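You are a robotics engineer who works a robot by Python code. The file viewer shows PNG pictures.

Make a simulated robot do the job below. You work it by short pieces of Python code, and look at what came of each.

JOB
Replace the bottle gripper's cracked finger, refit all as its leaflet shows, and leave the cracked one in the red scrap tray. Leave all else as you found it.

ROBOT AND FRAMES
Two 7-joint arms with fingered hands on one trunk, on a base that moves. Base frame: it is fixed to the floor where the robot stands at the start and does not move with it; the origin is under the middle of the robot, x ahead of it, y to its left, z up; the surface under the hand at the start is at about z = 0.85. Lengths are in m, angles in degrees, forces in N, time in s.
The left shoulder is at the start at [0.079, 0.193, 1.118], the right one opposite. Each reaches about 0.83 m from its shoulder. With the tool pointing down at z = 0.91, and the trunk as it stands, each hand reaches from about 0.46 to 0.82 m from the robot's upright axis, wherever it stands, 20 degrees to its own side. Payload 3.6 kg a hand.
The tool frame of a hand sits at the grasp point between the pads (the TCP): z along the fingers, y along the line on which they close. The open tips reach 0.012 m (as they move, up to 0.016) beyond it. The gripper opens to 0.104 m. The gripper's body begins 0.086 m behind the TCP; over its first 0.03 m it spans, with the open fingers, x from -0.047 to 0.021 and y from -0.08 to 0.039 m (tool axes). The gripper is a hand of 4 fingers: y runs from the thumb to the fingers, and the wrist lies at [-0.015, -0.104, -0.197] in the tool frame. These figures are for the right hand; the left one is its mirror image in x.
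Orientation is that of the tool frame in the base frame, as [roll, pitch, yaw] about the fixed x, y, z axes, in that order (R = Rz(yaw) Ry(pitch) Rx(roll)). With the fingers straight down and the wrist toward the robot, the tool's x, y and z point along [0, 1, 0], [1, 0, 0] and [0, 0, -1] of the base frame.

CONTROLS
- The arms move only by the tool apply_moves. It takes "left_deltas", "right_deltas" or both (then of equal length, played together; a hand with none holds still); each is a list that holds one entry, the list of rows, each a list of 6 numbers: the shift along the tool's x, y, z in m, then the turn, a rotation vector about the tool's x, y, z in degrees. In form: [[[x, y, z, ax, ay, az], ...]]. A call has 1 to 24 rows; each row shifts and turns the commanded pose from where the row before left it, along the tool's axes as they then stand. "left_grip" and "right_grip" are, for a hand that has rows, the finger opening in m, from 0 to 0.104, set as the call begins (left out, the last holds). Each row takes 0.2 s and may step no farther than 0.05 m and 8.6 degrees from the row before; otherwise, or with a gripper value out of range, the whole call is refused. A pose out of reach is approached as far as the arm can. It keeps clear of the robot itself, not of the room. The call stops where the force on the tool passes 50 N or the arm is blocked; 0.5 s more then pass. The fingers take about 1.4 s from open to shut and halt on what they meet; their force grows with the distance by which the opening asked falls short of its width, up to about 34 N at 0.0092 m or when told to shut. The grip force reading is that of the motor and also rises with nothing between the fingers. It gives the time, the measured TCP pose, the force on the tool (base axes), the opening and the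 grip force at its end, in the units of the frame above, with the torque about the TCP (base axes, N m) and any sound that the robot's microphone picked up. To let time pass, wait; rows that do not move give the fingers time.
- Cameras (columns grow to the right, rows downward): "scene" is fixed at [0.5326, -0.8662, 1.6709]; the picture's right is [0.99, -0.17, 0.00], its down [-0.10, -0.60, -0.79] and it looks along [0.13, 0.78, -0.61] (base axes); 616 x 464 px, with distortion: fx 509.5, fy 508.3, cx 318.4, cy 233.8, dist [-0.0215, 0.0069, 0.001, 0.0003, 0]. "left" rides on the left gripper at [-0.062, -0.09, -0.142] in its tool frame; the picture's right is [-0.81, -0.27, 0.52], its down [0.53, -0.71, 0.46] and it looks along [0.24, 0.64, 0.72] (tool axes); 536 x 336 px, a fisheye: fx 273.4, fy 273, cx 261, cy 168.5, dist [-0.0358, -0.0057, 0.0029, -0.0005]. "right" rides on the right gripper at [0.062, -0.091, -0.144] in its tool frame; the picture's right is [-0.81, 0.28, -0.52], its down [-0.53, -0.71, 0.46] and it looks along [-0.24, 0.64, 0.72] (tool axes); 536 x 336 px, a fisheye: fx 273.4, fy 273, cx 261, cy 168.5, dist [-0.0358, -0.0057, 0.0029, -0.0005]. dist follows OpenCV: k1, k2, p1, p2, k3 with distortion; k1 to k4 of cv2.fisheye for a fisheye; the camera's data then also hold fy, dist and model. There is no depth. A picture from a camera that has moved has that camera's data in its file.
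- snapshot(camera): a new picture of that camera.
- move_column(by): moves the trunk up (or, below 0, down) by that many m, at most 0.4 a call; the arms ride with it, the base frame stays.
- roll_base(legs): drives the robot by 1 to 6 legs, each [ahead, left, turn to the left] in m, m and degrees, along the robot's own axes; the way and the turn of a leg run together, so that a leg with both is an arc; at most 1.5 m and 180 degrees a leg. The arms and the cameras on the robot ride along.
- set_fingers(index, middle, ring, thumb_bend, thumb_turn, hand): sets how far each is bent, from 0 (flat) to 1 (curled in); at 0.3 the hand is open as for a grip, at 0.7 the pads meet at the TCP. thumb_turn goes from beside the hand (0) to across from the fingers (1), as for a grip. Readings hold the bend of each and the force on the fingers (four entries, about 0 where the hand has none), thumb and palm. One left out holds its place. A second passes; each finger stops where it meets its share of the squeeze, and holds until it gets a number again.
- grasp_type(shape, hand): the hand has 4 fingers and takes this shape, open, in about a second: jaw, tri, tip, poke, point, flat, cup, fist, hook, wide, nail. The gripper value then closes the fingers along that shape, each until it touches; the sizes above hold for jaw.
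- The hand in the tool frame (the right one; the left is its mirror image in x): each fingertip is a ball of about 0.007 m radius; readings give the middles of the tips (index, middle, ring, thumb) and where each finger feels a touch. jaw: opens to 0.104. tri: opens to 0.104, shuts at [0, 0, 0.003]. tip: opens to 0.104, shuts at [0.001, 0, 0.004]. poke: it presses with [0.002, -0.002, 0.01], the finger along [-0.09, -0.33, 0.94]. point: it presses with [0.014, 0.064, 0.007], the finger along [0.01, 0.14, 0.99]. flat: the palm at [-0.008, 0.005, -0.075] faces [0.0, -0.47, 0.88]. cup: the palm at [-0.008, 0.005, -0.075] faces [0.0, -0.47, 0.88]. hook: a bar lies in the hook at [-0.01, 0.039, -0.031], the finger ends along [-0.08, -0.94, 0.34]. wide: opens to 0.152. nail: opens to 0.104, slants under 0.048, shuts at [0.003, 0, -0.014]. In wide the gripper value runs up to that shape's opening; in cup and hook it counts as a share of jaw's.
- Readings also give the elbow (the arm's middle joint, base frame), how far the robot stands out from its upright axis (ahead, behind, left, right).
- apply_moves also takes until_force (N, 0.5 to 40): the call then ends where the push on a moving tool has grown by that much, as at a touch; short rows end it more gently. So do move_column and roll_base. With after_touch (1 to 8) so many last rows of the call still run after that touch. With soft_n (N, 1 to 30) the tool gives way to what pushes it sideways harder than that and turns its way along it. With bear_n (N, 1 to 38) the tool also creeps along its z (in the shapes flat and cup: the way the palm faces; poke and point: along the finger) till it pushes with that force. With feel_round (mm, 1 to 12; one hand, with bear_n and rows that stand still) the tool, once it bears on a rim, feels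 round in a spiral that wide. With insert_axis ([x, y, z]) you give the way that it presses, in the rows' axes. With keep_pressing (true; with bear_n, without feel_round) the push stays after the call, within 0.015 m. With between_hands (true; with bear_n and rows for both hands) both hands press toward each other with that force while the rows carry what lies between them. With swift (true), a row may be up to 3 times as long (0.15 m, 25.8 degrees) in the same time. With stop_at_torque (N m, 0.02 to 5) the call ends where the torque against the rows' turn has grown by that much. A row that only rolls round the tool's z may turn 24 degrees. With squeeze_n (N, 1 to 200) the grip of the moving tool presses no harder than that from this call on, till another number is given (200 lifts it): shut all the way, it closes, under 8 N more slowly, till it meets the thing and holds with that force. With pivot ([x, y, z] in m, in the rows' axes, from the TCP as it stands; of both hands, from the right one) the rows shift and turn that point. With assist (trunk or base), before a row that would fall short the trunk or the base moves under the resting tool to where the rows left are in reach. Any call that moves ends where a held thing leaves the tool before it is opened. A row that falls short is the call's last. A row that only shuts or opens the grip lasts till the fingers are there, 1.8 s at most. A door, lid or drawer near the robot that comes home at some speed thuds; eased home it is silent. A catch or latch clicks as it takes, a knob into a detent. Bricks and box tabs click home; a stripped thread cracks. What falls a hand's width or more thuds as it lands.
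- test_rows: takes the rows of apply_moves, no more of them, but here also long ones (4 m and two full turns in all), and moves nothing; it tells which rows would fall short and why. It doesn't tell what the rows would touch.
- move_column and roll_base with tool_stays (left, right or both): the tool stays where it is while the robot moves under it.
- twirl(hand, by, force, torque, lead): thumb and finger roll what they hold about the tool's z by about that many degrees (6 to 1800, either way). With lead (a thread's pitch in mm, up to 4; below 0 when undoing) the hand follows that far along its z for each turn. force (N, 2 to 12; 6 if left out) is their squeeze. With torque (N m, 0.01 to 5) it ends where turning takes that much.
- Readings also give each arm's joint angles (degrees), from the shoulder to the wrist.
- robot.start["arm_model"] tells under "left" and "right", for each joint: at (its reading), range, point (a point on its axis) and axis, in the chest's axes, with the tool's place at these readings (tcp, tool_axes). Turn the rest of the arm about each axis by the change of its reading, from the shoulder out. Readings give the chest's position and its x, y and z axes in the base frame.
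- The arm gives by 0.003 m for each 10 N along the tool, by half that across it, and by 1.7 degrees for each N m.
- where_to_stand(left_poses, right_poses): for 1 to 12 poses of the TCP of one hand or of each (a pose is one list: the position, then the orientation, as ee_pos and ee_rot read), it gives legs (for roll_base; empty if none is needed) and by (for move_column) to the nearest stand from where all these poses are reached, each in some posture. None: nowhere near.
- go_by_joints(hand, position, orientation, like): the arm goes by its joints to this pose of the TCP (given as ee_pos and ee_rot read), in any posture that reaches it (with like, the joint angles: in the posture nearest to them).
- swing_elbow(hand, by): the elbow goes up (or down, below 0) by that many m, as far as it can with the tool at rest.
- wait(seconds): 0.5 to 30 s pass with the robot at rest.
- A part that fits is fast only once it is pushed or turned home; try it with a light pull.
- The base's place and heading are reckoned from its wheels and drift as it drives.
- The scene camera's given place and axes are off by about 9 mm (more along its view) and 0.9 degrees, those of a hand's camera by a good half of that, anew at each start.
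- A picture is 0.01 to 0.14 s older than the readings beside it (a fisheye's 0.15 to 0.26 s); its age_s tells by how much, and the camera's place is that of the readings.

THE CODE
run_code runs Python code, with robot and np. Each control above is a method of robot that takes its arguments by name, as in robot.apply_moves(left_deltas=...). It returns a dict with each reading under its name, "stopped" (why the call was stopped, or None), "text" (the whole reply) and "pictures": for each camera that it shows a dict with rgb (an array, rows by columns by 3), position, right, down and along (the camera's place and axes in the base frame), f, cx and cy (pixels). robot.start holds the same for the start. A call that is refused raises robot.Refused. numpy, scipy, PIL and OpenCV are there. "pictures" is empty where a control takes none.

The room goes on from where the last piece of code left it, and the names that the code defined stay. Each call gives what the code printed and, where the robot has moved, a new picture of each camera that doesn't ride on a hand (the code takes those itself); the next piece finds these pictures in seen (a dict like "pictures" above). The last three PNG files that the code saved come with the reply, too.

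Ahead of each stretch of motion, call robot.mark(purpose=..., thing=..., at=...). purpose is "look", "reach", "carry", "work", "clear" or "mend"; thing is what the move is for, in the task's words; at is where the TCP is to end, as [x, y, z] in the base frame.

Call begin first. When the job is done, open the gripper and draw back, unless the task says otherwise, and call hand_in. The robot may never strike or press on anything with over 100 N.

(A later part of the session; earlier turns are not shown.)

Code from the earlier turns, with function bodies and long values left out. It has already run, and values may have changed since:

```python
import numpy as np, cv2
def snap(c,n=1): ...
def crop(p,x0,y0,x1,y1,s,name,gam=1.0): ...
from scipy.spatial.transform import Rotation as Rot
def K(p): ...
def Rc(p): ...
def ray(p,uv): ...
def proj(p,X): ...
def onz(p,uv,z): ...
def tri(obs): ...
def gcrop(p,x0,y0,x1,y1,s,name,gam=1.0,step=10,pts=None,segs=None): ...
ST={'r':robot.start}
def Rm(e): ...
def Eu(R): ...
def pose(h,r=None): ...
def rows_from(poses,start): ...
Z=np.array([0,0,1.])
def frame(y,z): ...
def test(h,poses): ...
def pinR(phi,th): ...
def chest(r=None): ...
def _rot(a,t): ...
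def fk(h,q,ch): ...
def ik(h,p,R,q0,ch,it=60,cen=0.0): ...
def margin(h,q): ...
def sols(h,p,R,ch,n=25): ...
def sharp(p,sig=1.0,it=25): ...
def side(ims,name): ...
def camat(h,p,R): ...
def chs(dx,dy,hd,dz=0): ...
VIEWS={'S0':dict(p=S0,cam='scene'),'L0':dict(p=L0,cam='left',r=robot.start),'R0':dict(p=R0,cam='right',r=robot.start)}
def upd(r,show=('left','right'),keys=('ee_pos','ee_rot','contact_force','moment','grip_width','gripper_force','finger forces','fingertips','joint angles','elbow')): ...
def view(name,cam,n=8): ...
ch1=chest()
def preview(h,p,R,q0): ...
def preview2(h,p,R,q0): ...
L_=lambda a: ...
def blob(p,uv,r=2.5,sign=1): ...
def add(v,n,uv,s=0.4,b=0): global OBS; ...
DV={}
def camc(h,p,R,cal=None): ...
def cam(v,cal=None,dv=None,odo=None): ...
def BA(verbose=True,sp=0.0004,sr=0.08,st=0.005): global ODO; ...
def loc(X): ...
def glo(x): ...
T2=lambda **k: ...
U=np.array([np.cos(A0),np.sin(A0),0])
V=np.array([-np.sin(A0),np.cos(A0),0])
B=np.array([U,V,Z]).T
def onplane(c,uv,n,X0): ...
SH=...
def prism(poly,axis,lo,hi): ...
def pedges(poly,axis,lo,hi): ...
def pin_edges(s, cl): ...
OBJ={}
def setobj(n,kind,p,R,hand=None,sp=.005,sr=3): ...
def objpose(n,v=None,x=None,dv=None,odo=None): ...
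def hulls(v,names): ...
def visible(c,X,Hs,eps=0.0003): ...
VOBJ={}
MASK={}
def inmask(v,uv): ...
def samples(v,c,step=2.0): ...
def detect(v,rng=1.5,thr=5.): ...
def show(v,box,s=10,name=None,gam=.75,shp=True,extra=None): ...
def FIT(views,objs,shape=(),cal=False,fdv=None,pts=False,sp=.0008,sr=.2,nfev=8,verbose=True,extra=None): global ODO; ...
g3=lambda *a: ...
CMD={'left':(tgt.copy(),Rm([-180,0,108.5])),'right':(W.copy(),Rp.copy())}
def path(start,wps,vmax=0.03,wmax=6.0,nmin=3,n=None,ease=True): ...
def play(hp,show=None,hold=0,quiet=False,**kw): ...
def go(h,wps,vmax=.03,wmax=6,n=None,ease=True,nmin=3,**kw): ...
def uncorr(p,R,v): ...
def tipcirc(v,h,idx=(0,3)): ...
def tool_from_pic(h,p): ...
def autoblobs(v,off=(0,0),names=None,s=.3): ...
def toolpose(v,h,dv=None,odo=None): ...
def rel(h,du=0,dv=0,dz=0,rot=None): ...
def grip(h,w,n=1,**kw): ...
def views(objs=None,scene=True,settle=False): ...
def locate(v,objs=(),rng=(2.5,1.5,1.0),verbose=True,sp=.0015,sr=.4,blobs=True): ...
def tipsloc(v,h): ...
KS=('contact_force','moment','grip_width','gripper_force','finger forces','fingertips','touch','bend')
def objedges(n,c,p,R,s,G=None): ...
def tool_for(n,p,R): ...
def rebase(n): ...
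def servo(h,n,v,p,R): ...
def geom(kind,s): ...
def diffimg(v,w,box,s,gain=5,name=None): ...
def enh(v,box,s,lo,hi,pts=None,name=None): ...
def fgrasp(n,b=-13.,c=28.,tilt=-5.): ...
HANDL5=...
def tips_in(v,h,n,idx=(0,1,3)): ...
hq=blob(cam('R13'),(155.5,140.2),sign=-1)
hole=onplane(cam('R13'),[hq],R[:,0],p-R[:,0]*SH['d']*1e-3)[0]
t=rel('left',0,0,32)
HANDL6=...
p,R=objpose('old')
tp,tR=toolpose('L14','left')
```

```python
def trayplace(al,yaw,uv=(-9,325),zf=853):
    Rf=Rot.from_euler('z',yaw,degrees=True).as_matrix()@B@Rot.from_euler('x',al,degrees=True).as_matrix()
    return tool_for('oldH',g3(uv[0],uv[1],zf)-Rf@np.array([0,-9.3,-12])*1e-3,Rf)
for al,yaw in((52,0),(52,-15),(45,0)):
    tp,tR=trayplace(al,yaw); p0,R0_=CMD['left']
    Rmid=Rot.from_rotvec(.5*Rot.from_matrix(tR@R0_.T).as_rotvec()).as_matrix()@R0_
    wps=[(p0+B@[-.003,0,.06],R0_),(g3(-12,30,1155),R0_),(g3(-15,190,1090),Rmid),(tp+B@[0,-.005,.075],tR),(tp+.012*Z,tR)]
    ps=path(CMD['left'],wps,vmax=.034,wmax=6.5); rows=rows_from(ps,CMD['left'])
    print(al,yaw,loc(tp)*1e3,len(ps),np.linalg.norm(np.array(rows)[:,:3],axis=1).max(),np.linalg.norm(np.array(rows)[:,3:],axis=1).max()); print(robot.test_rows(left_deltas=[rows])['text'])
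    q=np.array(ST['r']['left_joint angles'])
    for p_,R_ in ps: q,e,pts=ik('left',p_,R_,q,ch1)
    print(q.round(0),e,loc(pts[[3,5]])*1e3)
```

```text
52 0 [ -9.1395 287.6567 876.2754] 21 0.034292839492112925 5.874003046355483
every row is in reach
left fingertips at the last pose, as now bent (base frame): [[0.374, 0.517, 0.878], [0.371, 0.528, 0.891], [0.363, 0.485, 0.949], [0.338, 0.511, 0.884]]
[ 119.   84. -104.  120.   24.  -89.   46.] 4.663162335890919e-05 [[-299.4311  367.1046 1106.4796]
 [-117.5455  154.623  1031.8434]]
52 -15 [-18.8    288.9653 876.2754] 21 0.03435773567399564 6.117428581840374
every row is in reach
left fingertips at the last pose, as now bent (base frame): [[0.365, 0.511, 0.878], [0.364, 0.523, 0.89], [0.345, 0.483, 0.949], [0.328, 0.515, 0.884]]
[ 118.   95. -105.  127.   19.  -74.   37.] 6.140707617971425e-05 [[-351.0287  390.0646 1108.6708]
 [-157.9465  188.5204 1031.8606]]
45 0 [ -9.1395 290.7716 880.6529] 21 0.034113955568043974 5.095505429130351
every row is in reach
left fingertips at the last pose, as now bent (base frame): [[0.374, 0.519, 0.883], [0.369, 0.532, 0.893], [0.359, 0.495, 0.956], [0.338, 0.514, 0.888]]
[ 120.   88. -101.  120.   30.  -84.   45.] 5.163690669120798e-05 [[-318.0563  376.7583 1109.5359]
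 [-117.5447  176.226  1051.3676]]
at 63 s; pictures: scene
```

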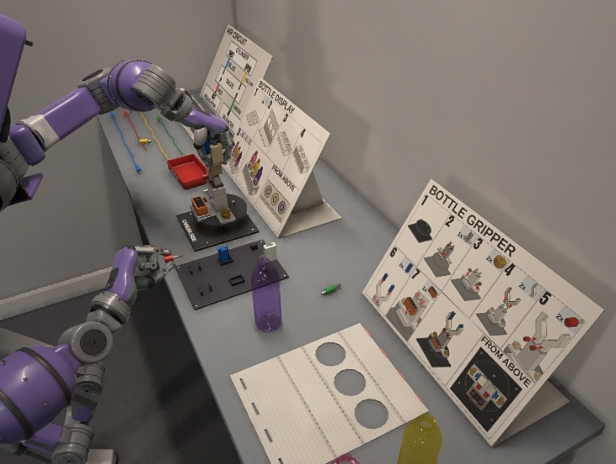

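```python
tp,tR=trayplace(52,0); p0,R0_=CMD['left']
Rmid=Rot.from_rotvec(.5*Rot.from_matrix(tR@R0_.T).as_rotvec()).as_matrix()@R0_
wps=[(p0+B@[-.003,0,.06],R0_),(g3(-12,30,1155),R0_),(g3(-15,190,1090),Rmid),(tp+B@[0,-.005,.075],tR),(tp+.018*Z,tR)]
ps=path(CMD['left'],wps,vmax=.034,wmax=6.5)
print([(loc(p)*1e3).round(0).tolist() for p,R in ps[:10]])
robot.mark(purpose='carry',thing='cracked finger to the red scrap tray',at=L_(tp))
play({'left':ps})
go('left',[(tp-.006*Z,tR)],vmax=.005,ease=False,until_force=2.5)
views(['oth','pinL','padL','body','new','padK'],settle=True)
gcrop(cam('L16'),150,100,400,320,4,'a.png',gam=.8)
gcrop(cam('S16'),130,120,230,200,10,'b.png',gam=.8)
```

```text
[[2.0, -30.0, 1068.0], [2.0, -31.0, 1086.0], [0.0, -30.0, 1111.0], [-3.0, -23.0, 1132.0], [-8.0, 5.0, 1149.0], [-12.0, 35.0, 1155.0], [-15.0, 62.0, 1151.0], [-16.0, 91.0, 1143.0], [-16.0, 120.0, 1131.0], [-16.0, 148.0, 1117.0]]
t 67.8 stopped: None | base [-0.0812, -0.0015, 0.1] chest [-0.0173, -0.0009, 1.126]
  left {'ee_pos': [0.3593, 0.516, 0.8918], 'ee_rot': [178.4, -47.0, 108.6], 'contact_force': [-0.1, -0.1, 0.5], 'moment': [0.04, 0.02, 0.0], 'grip_width': 0.0204, 'gripper_force': 13.6, 'finger forces': [6.6, 6.4, 0.0, 0.0, 12.8, 0.0], 'fingertips': [[-0.0082, 0.0163, 0.0034], [0.0081, 0.0156, 0.0037], [0.0242, -0.0038, -0.065], [0.0006, -0.019, 0.0032]], 'joint angles': [114.8, 84.6, -98.5, 120.6, 24.7, -90.0, 45.4], 'elbow': [0.0568, 0.5016, 1.1025]}
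  > left joints allow a turn about the tool's z of: [200.0, -40.0]
   left meas-cmd uvz [ 0.4 -0.1 -2.5] [-0.15 -0.22 -0.07] loc [ -8.7 287.5 891.8] F uvz [-0.1 -0.1  0.5] M [0.04 0.01 0.  ]
t 70.0 stopped: stopped in row 8 (left hand): the force on the tool changed by as much as was asked; the commanded pose now lies on the row's line, as far along as the tool got | base [-0.0812, -0.0015, 0.1] chest [-0.0174, -0.0007, 1.1279]
  left {'ee_pos': [0.3579, 0.5155, 0.8738], 'ee_rot': [178.6, -47.1, 108.6], 'contact_force': [-0.5, 0.1, 0.6], 'moment': [0.05, 0.0, -0.01], 'grip_width': 0.0203, 'gripper_force': 14.4, 'finger forces': [5.7, 7.6, 0.0, 0.0, 13.4, 0.0], 'fingertips': [[-0.0082, 0.0163, 0.0034], [0.0081, 0.0156, 0.0037], [0.0242, -0.0038, -0.065], [0.0011, -0.0187, 0.0031]], 'joint angles': [113.8, 83.5, -101.7, 119.4, 22.6, -88.5, 48.6], 'elbow': [0.0608, 0.4991, 1.104]}
  > left joints allow a turn about the tool's z of: [220.0, -40.0]
  > stopped in row 8 (left hand): the force on the tool changed by as much as was asked; the commanded pose now lies on the row's line, as far along as the tool got
   left meas-cmd uvz [-1.1 -0.1  3.5] [-0.05 -0.08  0.08] loc [-10.2 287.5 873.8] F uvz [-0.4  0.3  0.6] M [ 0.05 -0.02 -0.01]
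views 16
at 70 s; pictures: scene, a.png, b.png
```

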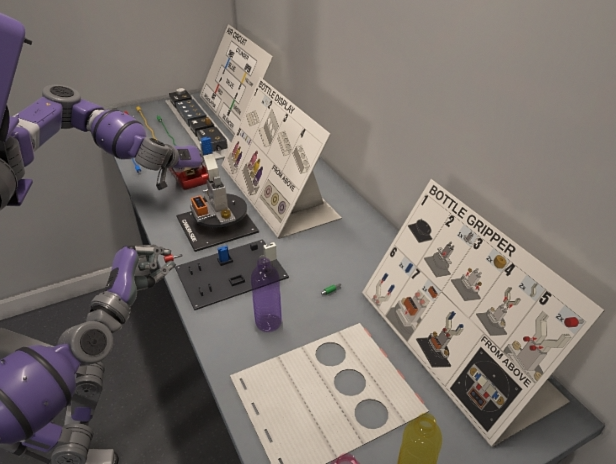

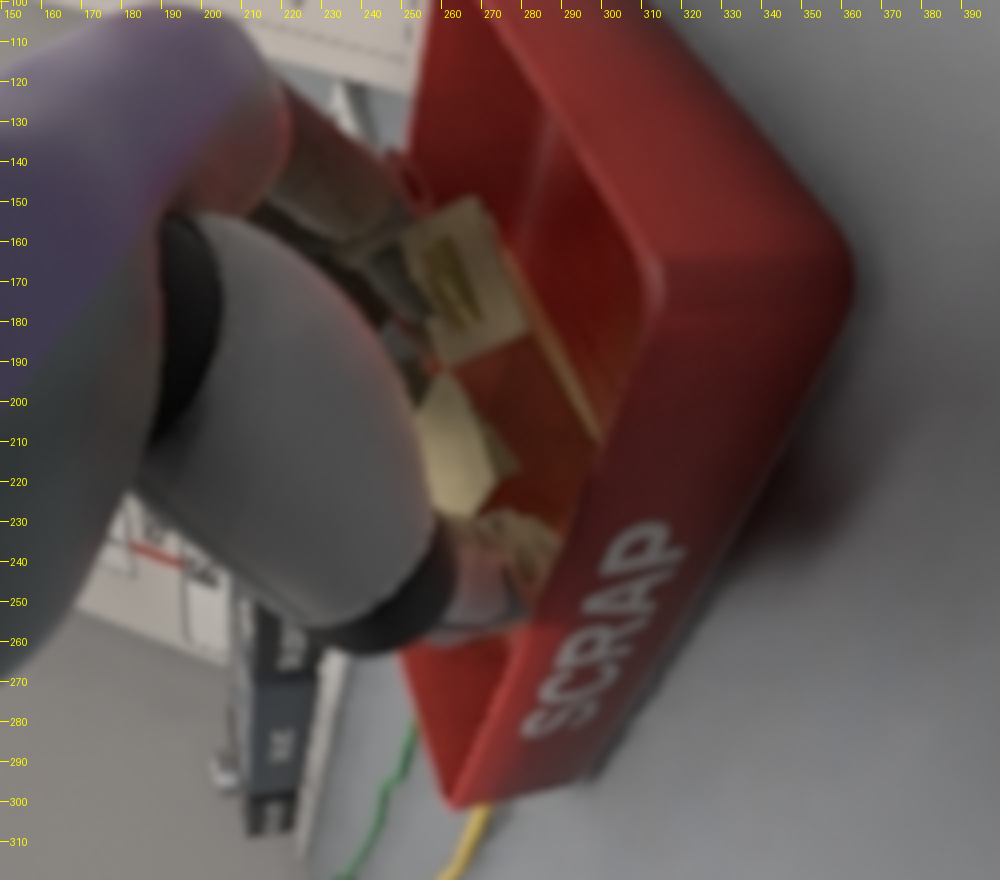

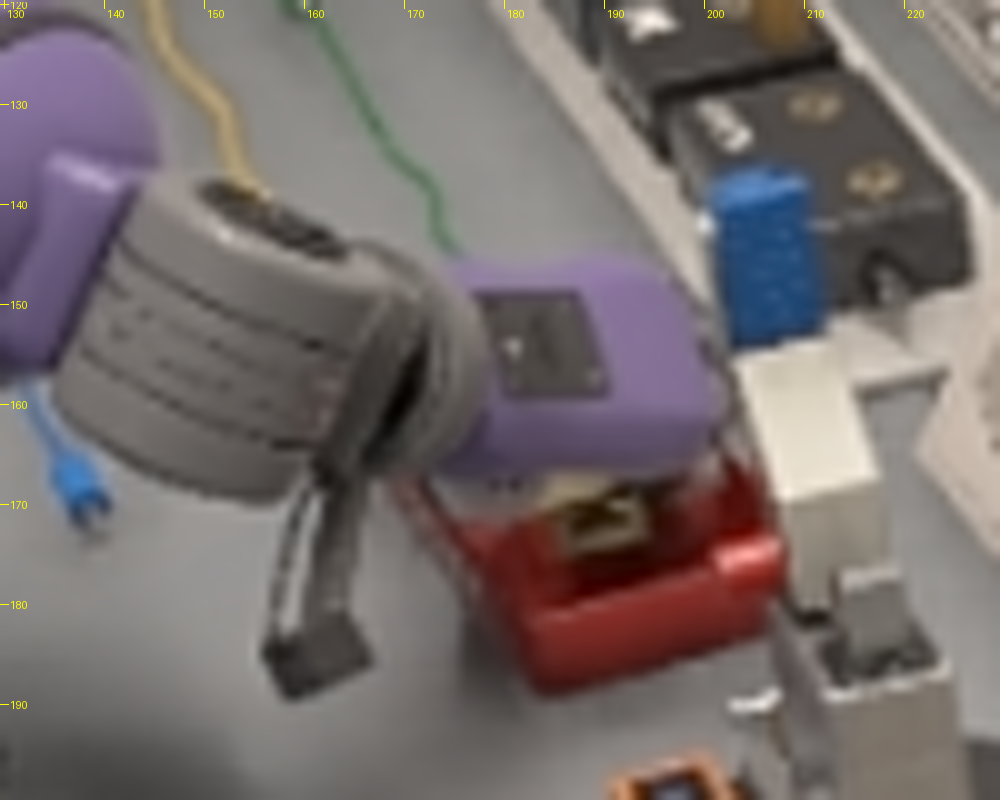

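```python
p0,R0_=CMD['left']
robot.mark(purpose='clear',thing='cracked finger',at=L_(p0+.06*Z))
grip('left',0.035,n=2,quiet=True); print([l for l in ST['r']['text'].split('\n') if 'sound' in l or 'heard' in l])
gp,gR=fgrasp('new'); gp=gp-V*.001; print(loc(gp)*1e3)
Rm1=Rot.from_rotvec(.6*Rot.from_matrix(gR@R0_.T).as_rotvec()).as_matrix()@R0_
wps=[(p0+B@[0,-.012,.06],R0_),(g3(-25,190,1080),Rm1),(g3(-30,50,1135),gR),(g3(-5,-110,1110),gR),(gp+B@[-.003,.006,.13],gR),(gp+.075*Z,gR)]
ps=path(CMD['left'],wps,vmax=.04,wmax=7); rows=rows_from(ps,CMD['left'])
print(len(ps),np.linalg.norm(np.array(rows)[:,:3],axis=1).max(),np.linalg.norm(np.array(rows)[:,3:],axis=1).max()); tr=robot.test_rows(left_deltas=[rows])['text']; print(tr)
q=np.array(ST['r']['left_joint angles'])
for p_,R_ in ps:
    q,e,pts=ik('left',p_,R_,q,ch1); print((loc(p_)*1e3).round(0),(loc(pts[[3,5]])*1e3).round(0).tolist())
```

```text
[]
[  36.2779 -241.5089  899.3236]
24 0.04114713251115945 7.954086242010007
every row is in reach
left fingertips at the last pose, as now bent (base frame): [[0.594, 0.026, 0.973], [0.587, 0.043, 0.973], [0.553, 0.051, 1.032], [0.544, 0.02, 0.974]]
[-10. 286. 882.] [[-298.0, 366.0, 1104.0], [-119.0, 153.0, 1026.0]]
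[-10. 283. 902.] [[-300.0, 367.0, 1107.0], [-118.0, 150.0, 1046.0]]
[-10. 276. 933.] [[-299.0, 367.0, 1111.0], [-119.0, 143.0, 1077.0]]
[-12. 264. 967.] [[-297.0, 366.0, 1118.0], [-120.0, 137.0, 1116.0]]
[ -15.  248. 1002.] [[-297.0, 366.0, 1125.0], [-122.0, 138.0, 1164.0]]
[ -18.  229. 1035.] [[-294.0, 364.0, 1133.0], [-125.0, 142.0, 1211.0]]
[ -22.  208. 1063.] [[-289.0, 360.0, 1141.0], [-128.0, 146.0, 1250.0]]
[ -26.  185. 1084.] [[-281.0, 355.0, 1148.0], [-131.0, 143.0, 1276.0]]
[ -28.  156. 1102.] [[-271.0, 346.0, 1156.0], [-133.0, 135.0, 1298.0]]
[ -30.  122. 1118.] [[-258.0, 335.0, 1164.0], [-135.0, 121.0, 1316.0]]
[ -31.   86. 1130.] [[-243.0, 320.0, 1173.0], [-135.0, 100.0, 1328.0]]
[ -30.   51. 1135.] [[-226.0, 301.0, 1181.0], [-134.0, 72.0, 1332.0]]
[ -28.   16. 1133.] [[-209.0, 277.0, 1189.0], [-132.0, 37.0, 1330.0]]
[ -23.  -20. 1129.] [[-192.0, 251.0, 1195.0], [-127.0, 1.0, 1326.0]]
[ -17.  -56. 1123.] [[-178.0, 222.0, 1199.0], [-121.0, -34.0, 1320.0]]
[ -10.  -90. 1115.] [[-167.0, 193.0, 1201.0], [-114.0, -69.0, 1312.0]]
[  -2. -123. 1106.] [[-158.0, 164.0, 1201.0], [-106.0, -101.0, 1303.0]]
[   8. -159. 1093.] [[-152.0, 132.0, 1198.0], [-96.0, -138.0, 1290.0]]
[  19. -194. 1075.] [[-148.0, 99.0, 1192.0], [-85.0, -173.0, 1271.0]]
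[  28. -222. 1053.] [[-146.0, 72.0, 1183.0], [-76.0, -201.0, 1249.0]]
[  33. -236. 1028.] [[-145.0, 60.0, 1171.0], [-71.0, -215.0, 1225.0]]
[  36. -240. 1000.] [[-143.0, 58.0, 1157.0], [-69.0, -219.0, 1197.0]]
[  36. -241.  981.] [[-142.0, 58.0, 1148.0], [-68.0, -220.0, 1178.0]]
[  36. -242.  974.] [[-142.0, 58.0, 1144.0], [-68.0, -220.0, 1171.0]]
at 72 s; pictures: scene
```

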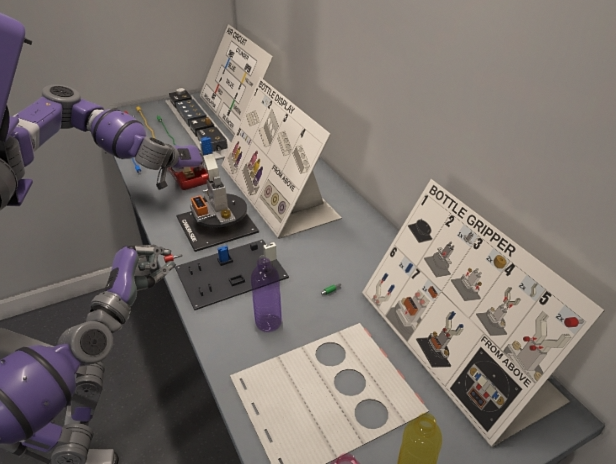

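```python
robot.mark(purpose='reach',thing='spare finger',at=L_(ps[-1][0]))
play({'left':ps},show=['left','right'])
views(['oth','pinL','padL','body','new','padK'],settle=True)
side([show('L17',(240,170,360,290),6,extra=tipcirc('L17','left',(0,1,3))),show('R17',(110,240,230,320),7,extra=tipcirc('R17','left',(0,1,3)))],'a.png')
gcrop(cam('S17'),150,130,290,290,6,'b.png',gam=.8)
```

```text
t 77.1 stopped: None | base [-0.0812, -0.0015, 0.1] chest [-0.0174, -0.0005, 1.1266]
  left {'ee_pos': [0.5667, 0.0264, 0.977], 'ee_rot': [-180.0, 2.1, 108.4], 'contact_force': [0.8, 0.6, -0.3], 'moment': [0.02, -0.04, -0.04], 'grip_width': 0.0362, 'gripper_force': 0.0, 'finger forces': [0.0, 0.0, 0.0, 0.1, 0.0, 0.0], 'fingertips': [[-0.009, 0.0239, 0.0039], [0.0092, 0.0258, 0.0035], [0.0252, -0.007, -0.0555], [-0.0002, -0.0259, 0.0036]], 'joint angles': [125.5, 17.1, -85.0, 79.8, 56.3, -88.5, 80.5], 'elbow': [0.3049, 0.2569, 1.1382]}
  right {'ee_pos': [0.3691, -0.0999, 1.0302], 'ee_rot': [113.2, 39.7, 142.0], 'contact_force': [-0.8, -0.3, 0.2], 'moment': [-0.01, 0.01, -0.02], 'grip_width': 0.0107, 'gripper_force': 6.0, 'finger forces': [5.6, 0.0, 0.0, 0.1, 5.6, 0.0], 'fingertips': [[0.0009, 0.0122, 0.0041], [-0.008, -0.0032, -0.0591], [-0.0255, -0.0043, -0.0666], [-0.0008, -0.012, 0.002]], 'joint angles': [49.3, 77.7, -33.2, 134.8, 32.7, 16.5, -1.4], 'elbow': [0.0482, -0.4929, 1.0472]}
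  > left joints allow a turn about the tool's z of: [110.0, -60.0]
   left meas-cmd uvz [-1.4 -0.9  2.7] [-0.14 -0.11 -0.23] loc [  34.9 -242.4  977. ] F uvz [ 0.9  0.3 -0.3] M [ 0.01 -0.04 -0.04]
views 17
at 78 s; pictures: scene, a.png, b.png
```

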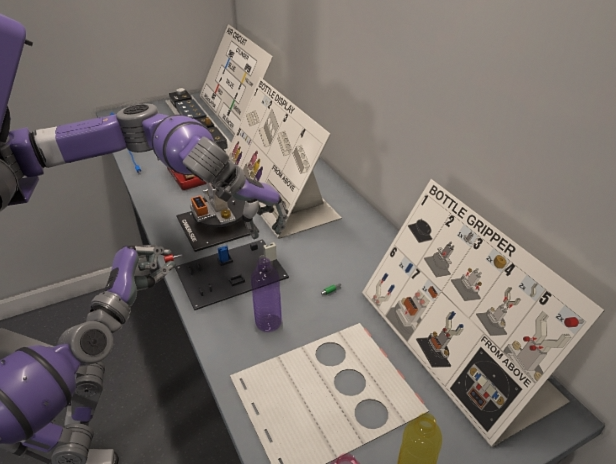

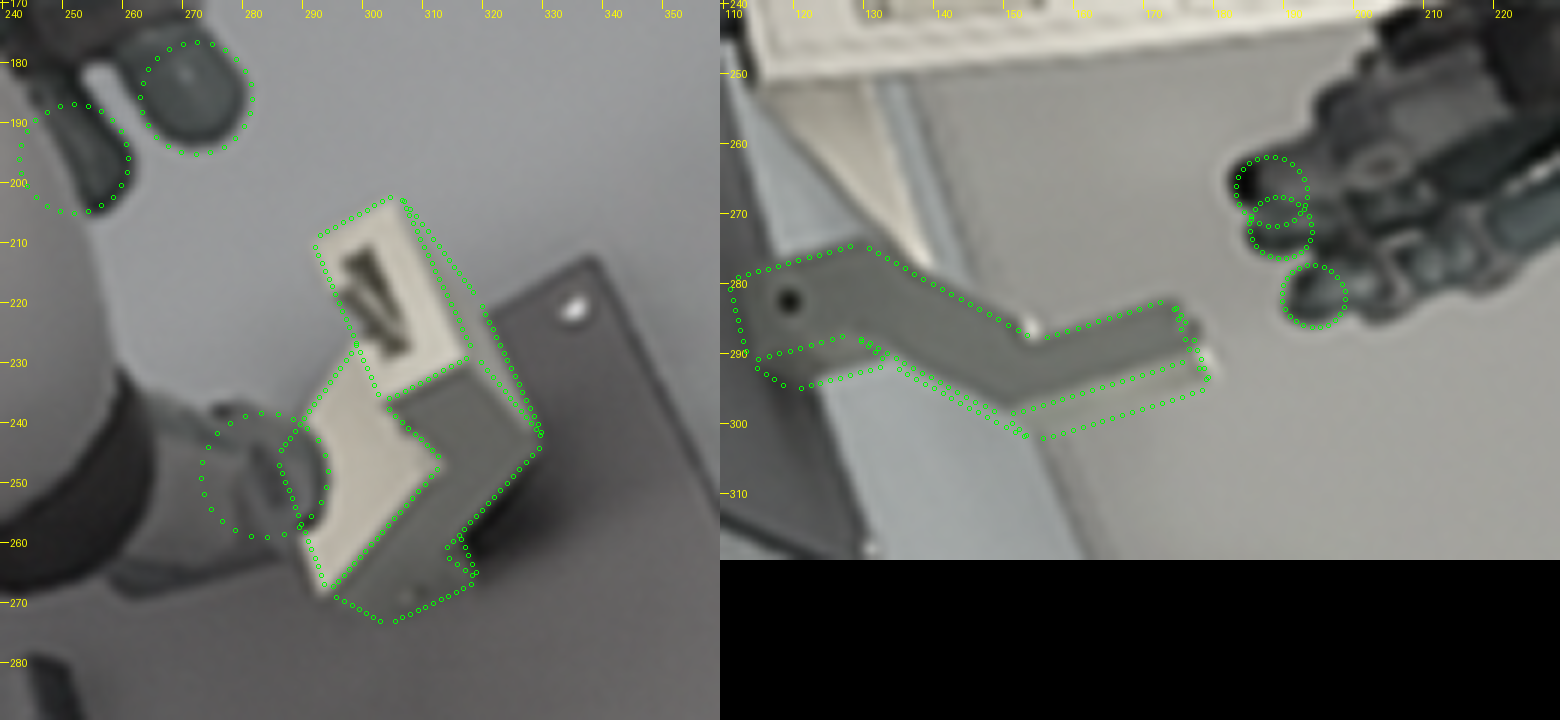

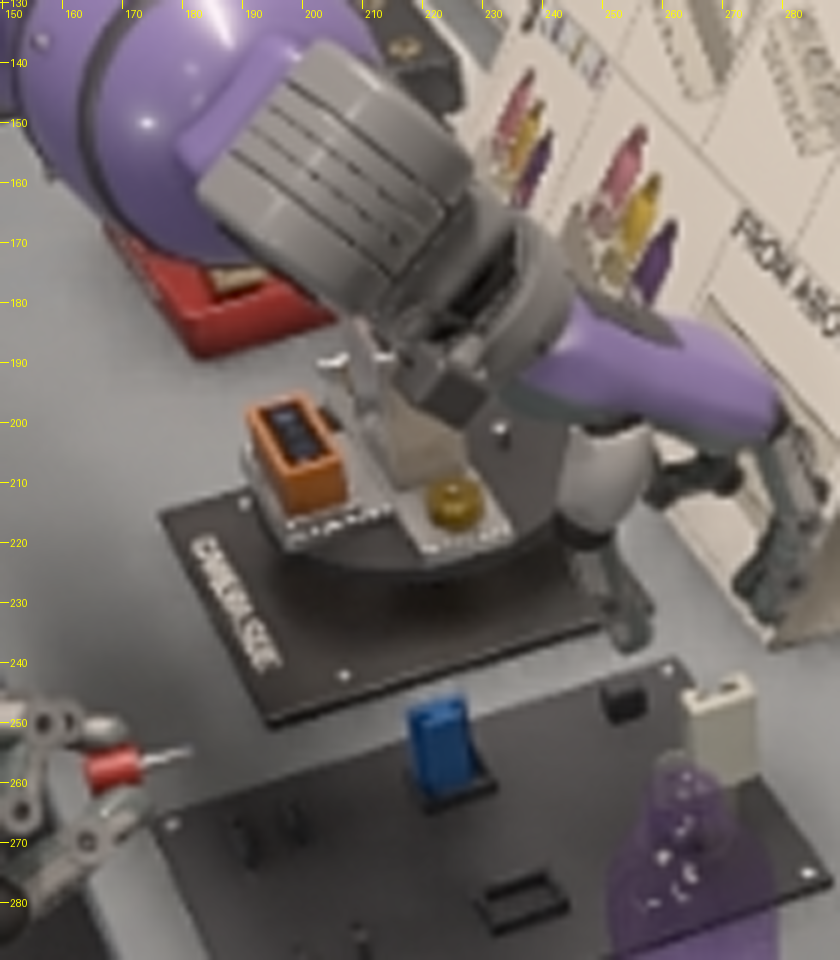

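```python
MASK['L17']=[[(0,120),(90,140),(185,98),(215,105),(262,160),(283,180),(280,197),(262,207),(262,232),(292,237),(297,250),(288,266),(245,272),(200,250),(150,290),(100,336),(0,336)]]
VOBJ['L17']=['padK','new']; VOBJ['R17']=['oth','pinL','body','padK','new']
print(autoblobs('L17'),autoblobs('R17'))
rebase('new'); OBJ['new'].update(sp=.002,sr=1)
for g in(1.5,1.0):
    for v in('L17','R17'): detect(v,g)
    FIT(['R17','L17'],['new'],verbose=g==1.0,sp=.0012,sr=.3)
print(tips_in('L17','left','new'))
gp,gR=fgrasp('new'); tp,tR=toolpose('L17','left')
t=(CMD['left'][0]+(gp-tp)+B@[.0008,-.0005,-.0012],CMD['left'][1]); print((gp-tp)@B*1e3)
robot.mark(purpose='reach',thing='spare finger',at=L_(t[0]))
go('left',[t],vmax=.014,left_grip=0.046,hold=1)
views(['padK','new'],scene=False)
MASK['L18']=[HANDL5]; locate('L18'); print(tips_in('L18','left','new'))
side([show('L18',(220,140,340,290),6,extra=tipcirc('L18','left',(0,1,3))),show('R18',(100,240,220,320),7,extra=tipcirc('R18','left',(0,1,3)))],'a.png')
```

```text
[('bRR', [0.0, -0.3]), ('kLR', [-0.1, -0.5])] [('bRF', [0.7, -1.2]), ('kLF', [0.6, -1.1]), ('kRF', [0.5, -1.6]), ('ring0', [0.8, -1.4]), ('ring1', [0.5, -0.9]), ('ring2', [0.5, -0.9])]
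rms 0.7 336
 dv R17 [ 0.2 -0.3 -0.7] [-0.11  0.12 -0.18]
 dv L17 [ 0.  -0.4  0. ] [0.09 0.1  0.16]
  new [  35.6 -226.   868.3] [3.1 0.3 0.1] sd [0.5 0.4 0.4] [0.2 0.3 0.3]
[[ 22.6 -20.  106.6]
 [ 24.5  -1.9 105.4]
 [-27.2 -11.5 105.9]]
[  1.3498   2.3783 -78.0848]
t 79.6 stopped: None | base [-0.0812, -0.0015, 0.1] chest [-0.0168, 0.0005, 1.1263]
  left {'ee_pos': [0.5703, 0.03, 0.8976], 'ee_rot': [-180.0, 2.1, 108.4], 'contact_force': [0.5, -0.5, -0.2], 'moment': [-0.02, 0.01, -0.01], 'grip_width': 0.0451, 'gripper_force': 0.1, 'finger forces': [0.0, 0.0, 0.0, 0.1, 0.0, 0.1], 'fingertips': [[-0.0092, 0.0305, 0.0039], [0.0095, 0.0304, 0.0043], [0.0252, -0.007, -0.0555], [0.0003, -0.031, 0.0033]], 'joint angles': [118.5, 17.9, -89.0, 80.4, 50.5, -82.4, 84.4], 'elbow': [0.3035, 0.261, 1.0975]}
  > left joints allow a turn about the tool's z of: [110.0, -60.0]
   left meas-cmd uvz [ 1.  -0.5  2.6] [-0.14 -0.11 -0.23] loc [  39.5 -240.1  897.6] F uvz [ 0.3 -0.6 -0.2] M [-0.02  0.02 -0.01]
views 18
rms 0.78 116
 dv L18 [-1.8  0.1  0.5] [ 0.77 -0.27  1.08]
[[ 32.6 -21.2  27.6]
 [ 32.1  -2.6  25.8]
 [-29.1 -13.   26.9]]
at 80 s; pictures: scene, a.png
```

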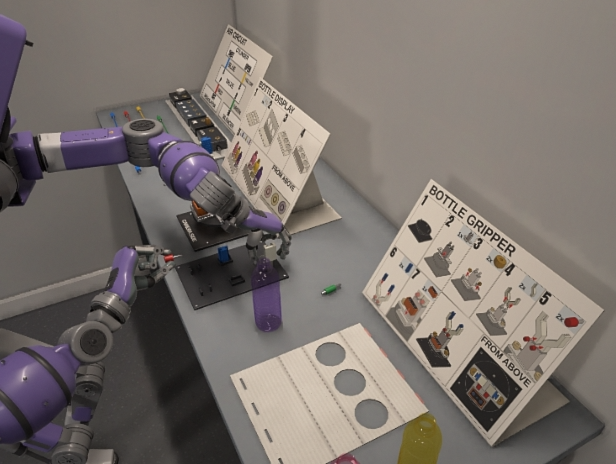

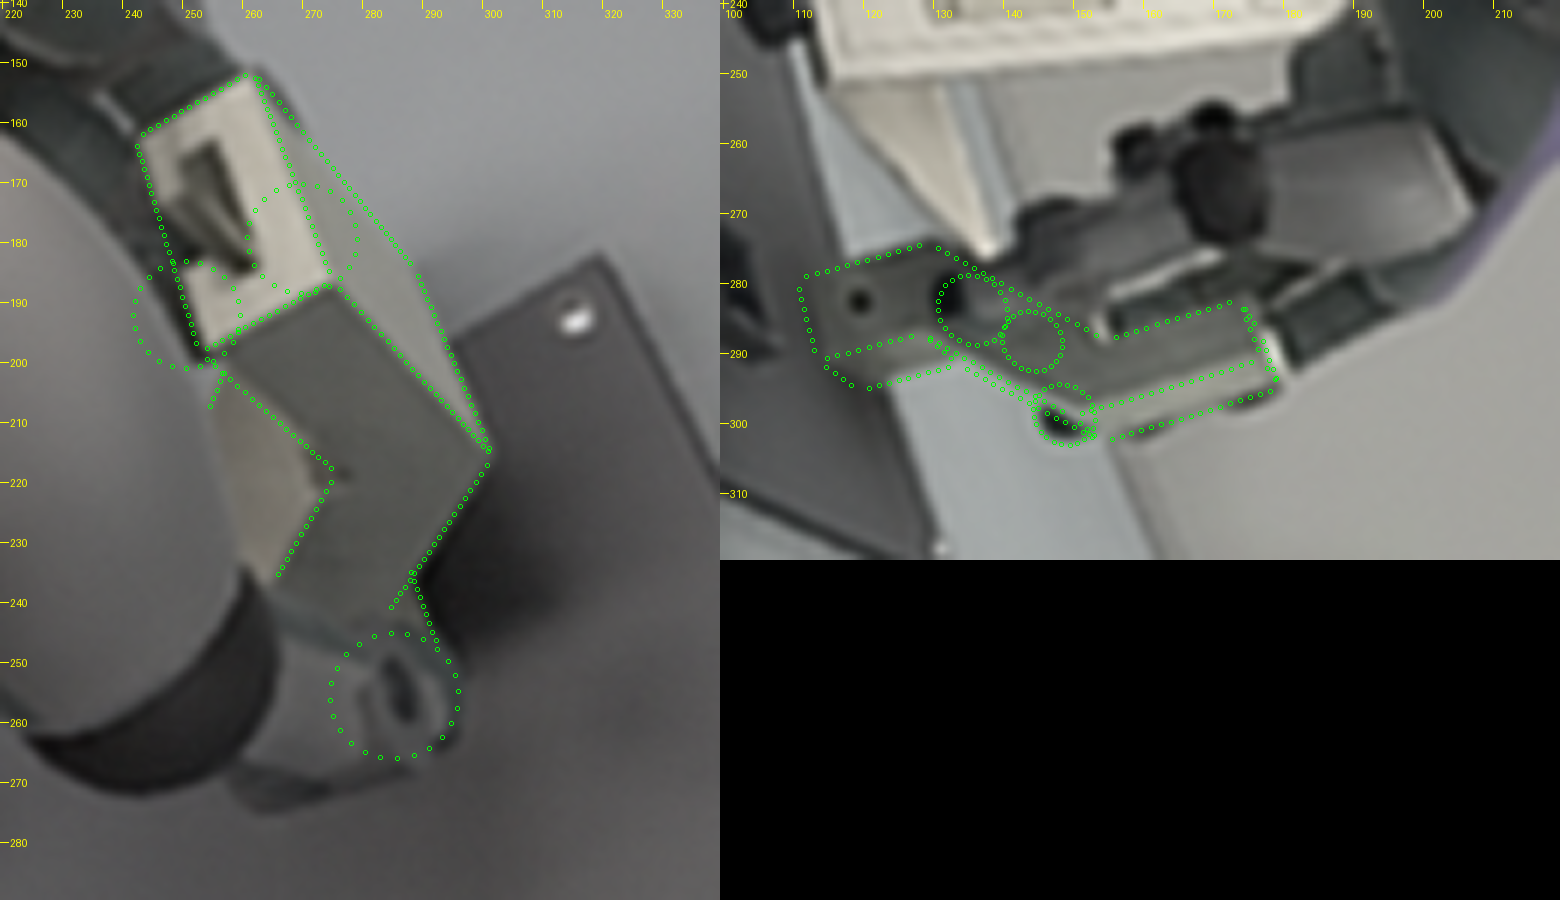

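```python
play({'left':[rel('left',-.8,0,.6)]*5},left_grip=0.0,squeeze_n=14,hold=2,quiet=True)
upd(ST['r'],['left'],keys=KS+('ee_pos',))
t=rel('left',0,0,26)
robot.mark(purpose='carry',thing='spare finger',at=L_(t[0]))
go('left',[t],vmax=.006,until_force=10,ease=False)
upd(ST['r'],['left'],keys=KS)
views(['padK'],scene=False,settle=True)
p,R=objpose('oldH'); setobj('newH','finger',p,R,'left',sp=.002,sr=2.5)
for v in('L19','R19'): VOBJ[v]=['padK','newH']
side([show('L19',(220,140,340,290),6),show('R19',(110,240,230,320),7)],'a.png')
```

```text
t 81.5 stopped: None | base [-0.0812, -0.0015, 0.1] chest [-0.0169, 0.0006, 1.1264]
  left {'contact_force': [-0.2, 0.2, 0.1], 'moment': [-0.01, 0.03, -0.01], 'grip_width': 0.0202, 'gripper_force': 14.4, 'finger forces': [5.9, 7.0, 0.0, 0.0, 13.0, 0.0], 'fingertips': [[-0.0091, 0.0165, 0.0038], [0.0077, 0.0161, 0.0039], [0.026, -0.008, -0.0588], [0.0002, -0.0192, 0.0037]], 'touch': [[-0.009, 0.0114, 0.004], [0.008, 0.0108, 0.0037], None, [0.0003, -0.014, 0.0026]], 'bend': [0.63, 0.63, 0.97, 0.61, 1.0], 'ee_pos': [0.5684, 0.0298, 0.898]}
  > left joints allow a turn about the tool's z of: [110.0, -60.0]
t 83.4 stopped: None | base [-0.0812, -0.0015, 0.1] chest [-0.0182, 0.0005, 1.1278]
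  left {'ee_pos': [0.5687, 0.0302, 0.9247], 'ee_rot': [179.9, 2.3, 108.5], 'contact_force': [-0.5, -1.0, 0.3], 'moment': [-0.01, 0.02, 0.01], 'grip_width': 0.0202, 'gripper_force': 13.8, 'finger forces': [6.0, 7.2, 0.0, 0.0, 13.2, 0.0], 'fingertips': [[-0.0091, 0.0165, 0.0038], [0.0097, 0.0169, 0.0041], [0.0249, -0.0047, -0.0656], [0.0002, -0.0192, 0.0037]], 'joint angles': [121.2, 18.0, -88.4, 80.9, 52.9, -84.1, 83.6], 'elbow': [0.3055, 0.2623, 1.1149]}
  > left joints allow a turn about the tool's z of: [110.0, -60.0]
   left meas-cmd uvz [0.4 0.2 3.1] [-0.34 -0.21 -0.12] loc [  38.  -239.4  924.7] F uvz [-0.8 -0.8  0.3] M [-0.    0.02  0.01]
t 83.4 stopped: None | base [-0.0812, -0.0015, 0.1] chest [-0.0182, 0.0005, 1.1278]
  left {'contact_force': [-0.5, -1.0, 0.3], 'moment': [-0.01, 0.02, 0.01], 'grip_width': 0.0202, 'gripper_force': 13.8, 'finger forces': [6.0, 7.2, 0.0, 0.0, 13.2, 0.0], 'fingertips': [[-0.0091, 0.0165, 0.0038], [0.0097, 0.0169, 0.0041], [0.0249, -0.0047, -0.0656], [0.0002, -0.0192, 0.0037]], 'touch': [[-0.0086, 0.0113, 0.0033], [0.0099, 0.0109, 0.0039], None, [-0.0003, -0.0145, 0.0027]], 'bend': [0.63, 0.63, 1.0, 0.61, 1.0]}
  > left joints allow a turn about the tool's z of: [110.0, -60.0]
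views 19
at 84 s; pictures: scene, a.png
```

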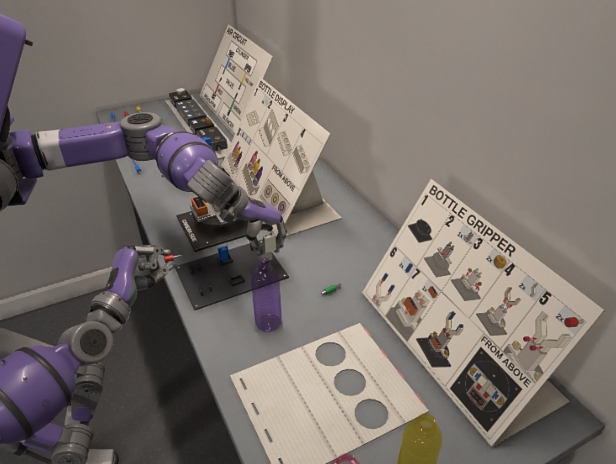

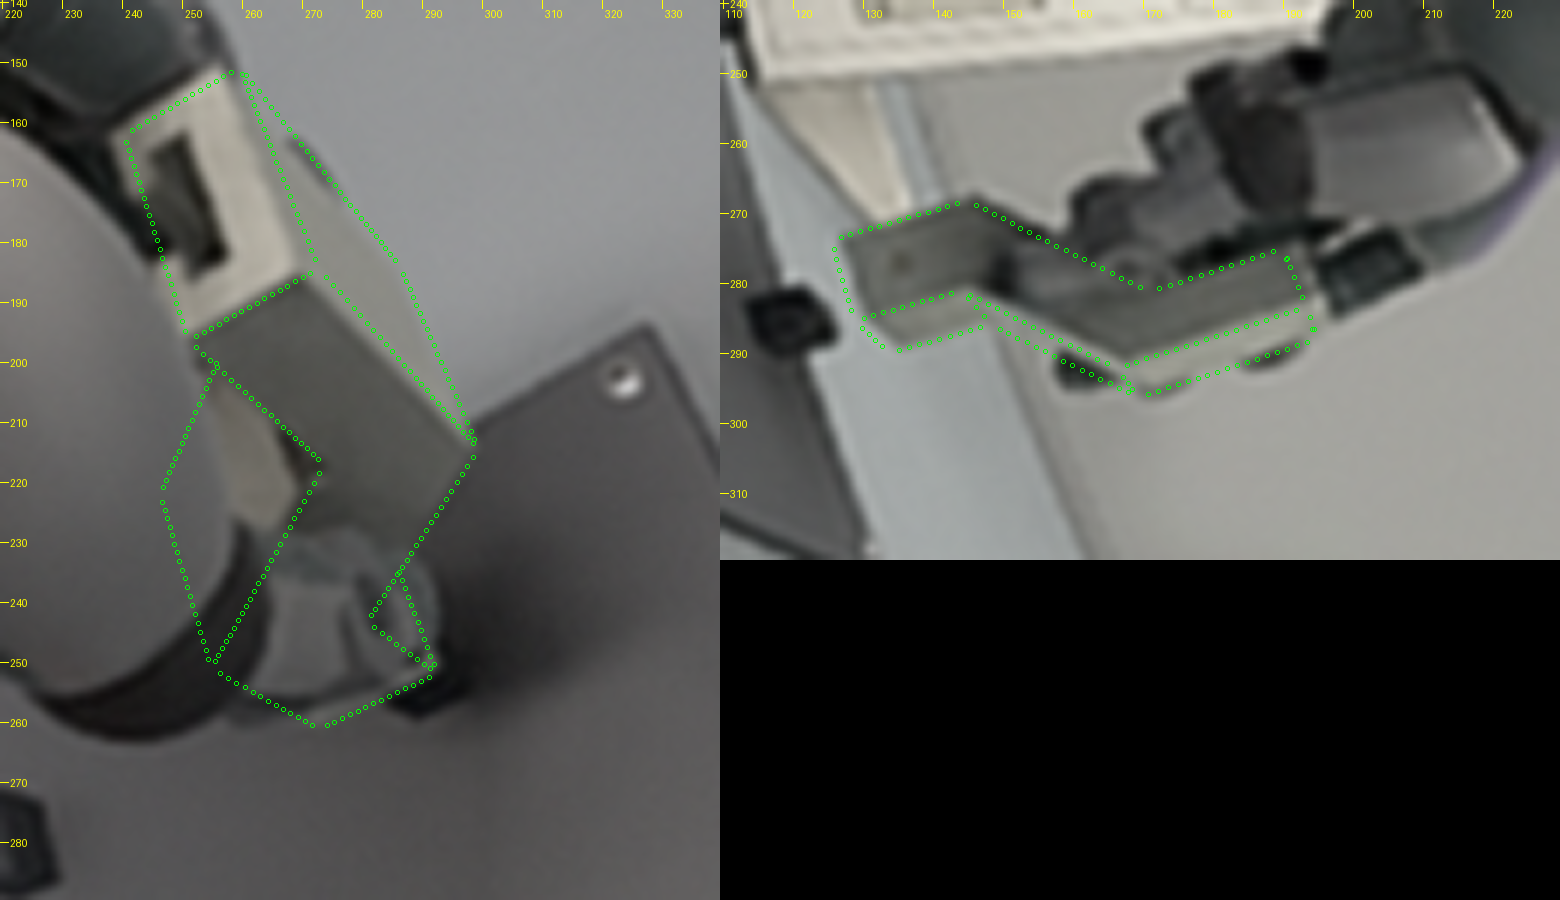

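```python
CMD['left']=(CMD['left'][0]+B@[0,0,.0028],CMD['left'][1])
MASK['L19']=[HANDL6]; MASK['R19']=[[(145,272),(160,262),(185,245),(230,245),(230,285),(195,287),(193,274),(170,279),(162,286),(147,284)]]
VOBJ['R19']=['oth','pinL','body','padK','newH']; DV['R19']=DV['R17'].copy()
for g in(2.5,1.5,1.0):
    for v in('L19','R19'): detect(v,g)
    FIT(['R19','L19'],['newH'],verbose=g==1.0,sp=.0012,sr=.3)
print(objpose('newH')[0]*1e3,objpose('oldH')[0]*1e3,np.degrees(Rot.from_matrix(objpose('newH')[1]@objpose('oldH')[1].T).as_rotvec()))
Rseat=B@Rot.from_euler('x',.7,degrees=True).as_matrix()
tp,tR=tool_for('newH',g3(1.0,-15.8,1027.5),Rseat); print(loc(tp)*1e3,Eu(tR))
p0,R0_=CMD['left']
wps=[(p0+B@[-.004,.015,.07],R0_),(g3(12,-130,1072),tR),(tp+B@[0,-.012,.022],tR),(tp,tR)]
ps=path(CMD['left'],wps,vmax=.026); print(len(ps),robot.test_rows(left_deltas=[rows_from(ps,CMD['left'])])['text'])
robot.mark(purpose='carry',thing='spare finger onto the lug',at=L_(tp))
play({'left':ps},hold=2)
print(ST['r']['left_touch'])
views(['oth','pinL','padL','body','padK','newH'])
side([gcrop(sharp(cam(v),.9,10),225,140,335,290,6,None,gam=.75) for v in('L15','L20')],'a.png')
side([gcrop(sharp(cam(v),.9,15),140,115,200,165,12,None,gam=.7) for v in('R15','R20')],'b.png')
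side([gcrop(cam(v),195,140,235,195,14,None,gam=.7) for v in('S15','S20')],'c.png')
```

```text
rms 0.76 335
 dv R19 [-2.2  0.3 -1.3] [-0.2  -0.09 -0.53]
 dv L19 [-0.4 -0.8 -1.9] [0.44 0.05 0.54]
  newH [  36.6 -226.4  894.9] [ 1.8  0.8 -1.6] sd [0.3 0.5 0.5] [0.3 0.3 0.3]
[15.024  -0.6515 27.5652] [16.5836 -0.433  30.4614] [-0.3583 -1.1682  2.125 ]
[   1.8791  -29.3296 1055.8225] [179.3572   3.0135 110.5211]
16 every row is in reach
left fingertips at the last pose, as now bent (base frame): [[0.487, 0.215, 1.051], [0.481, 0.232, 1.05], [0.454, 0.243, 1.119], [0.45, 0.211, 1.051]]
t 87.6 stopped: None | base [-0.0812, -0.0015, 0.1] chest [-0.0172, 0.0008, 1.125]
  left {'ee_pos': [0.4693, 0.2203, 1.054], 'ee_rot': [179.4, 3.1, 110.4], 'contact_force': [0.3, -0.6, 0.3], 'moment': [0.03, 0.02, 0.02], 'grip_width': 0.0202, 'gripper_force': 13.7, 'finger forces': [6.0, 7.1, 0.0, 0.0, 13.1, 0.1], 'fingertips': [[-0.0088, 0.016, 0.0029], [0.0097, 0.0169, 0.0041], [0.0249, -0.0047, -0.0656], [0.0002, -0.0192, 0.0037]], 'joint angles': [132.5, 54.5, -77.7, 112.1, 67.3, -95.5, 74.5], 'elbow': [0.2014, 0.4309, 1.1577]}
  > left joints allow a turn about the tool's z of: [150.0, -130.0]
   left meas-cmd uvz [ 1.2  1.6 -1.8] [-0.09  0.04 -0.12] loc [   3.1  -27.7 1054. ] F uvz [ 0.1 -0.7  0.3] M [0.03 0.01 0.02]
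[[-0.0084, 0.0113, 0.003], [0.009, 0.0113, 0.0049], None, [0.0001, -0.0151, 0.0023]]
views 20
at 88 s; pictures: scene, a.png, b.png, c.png
```

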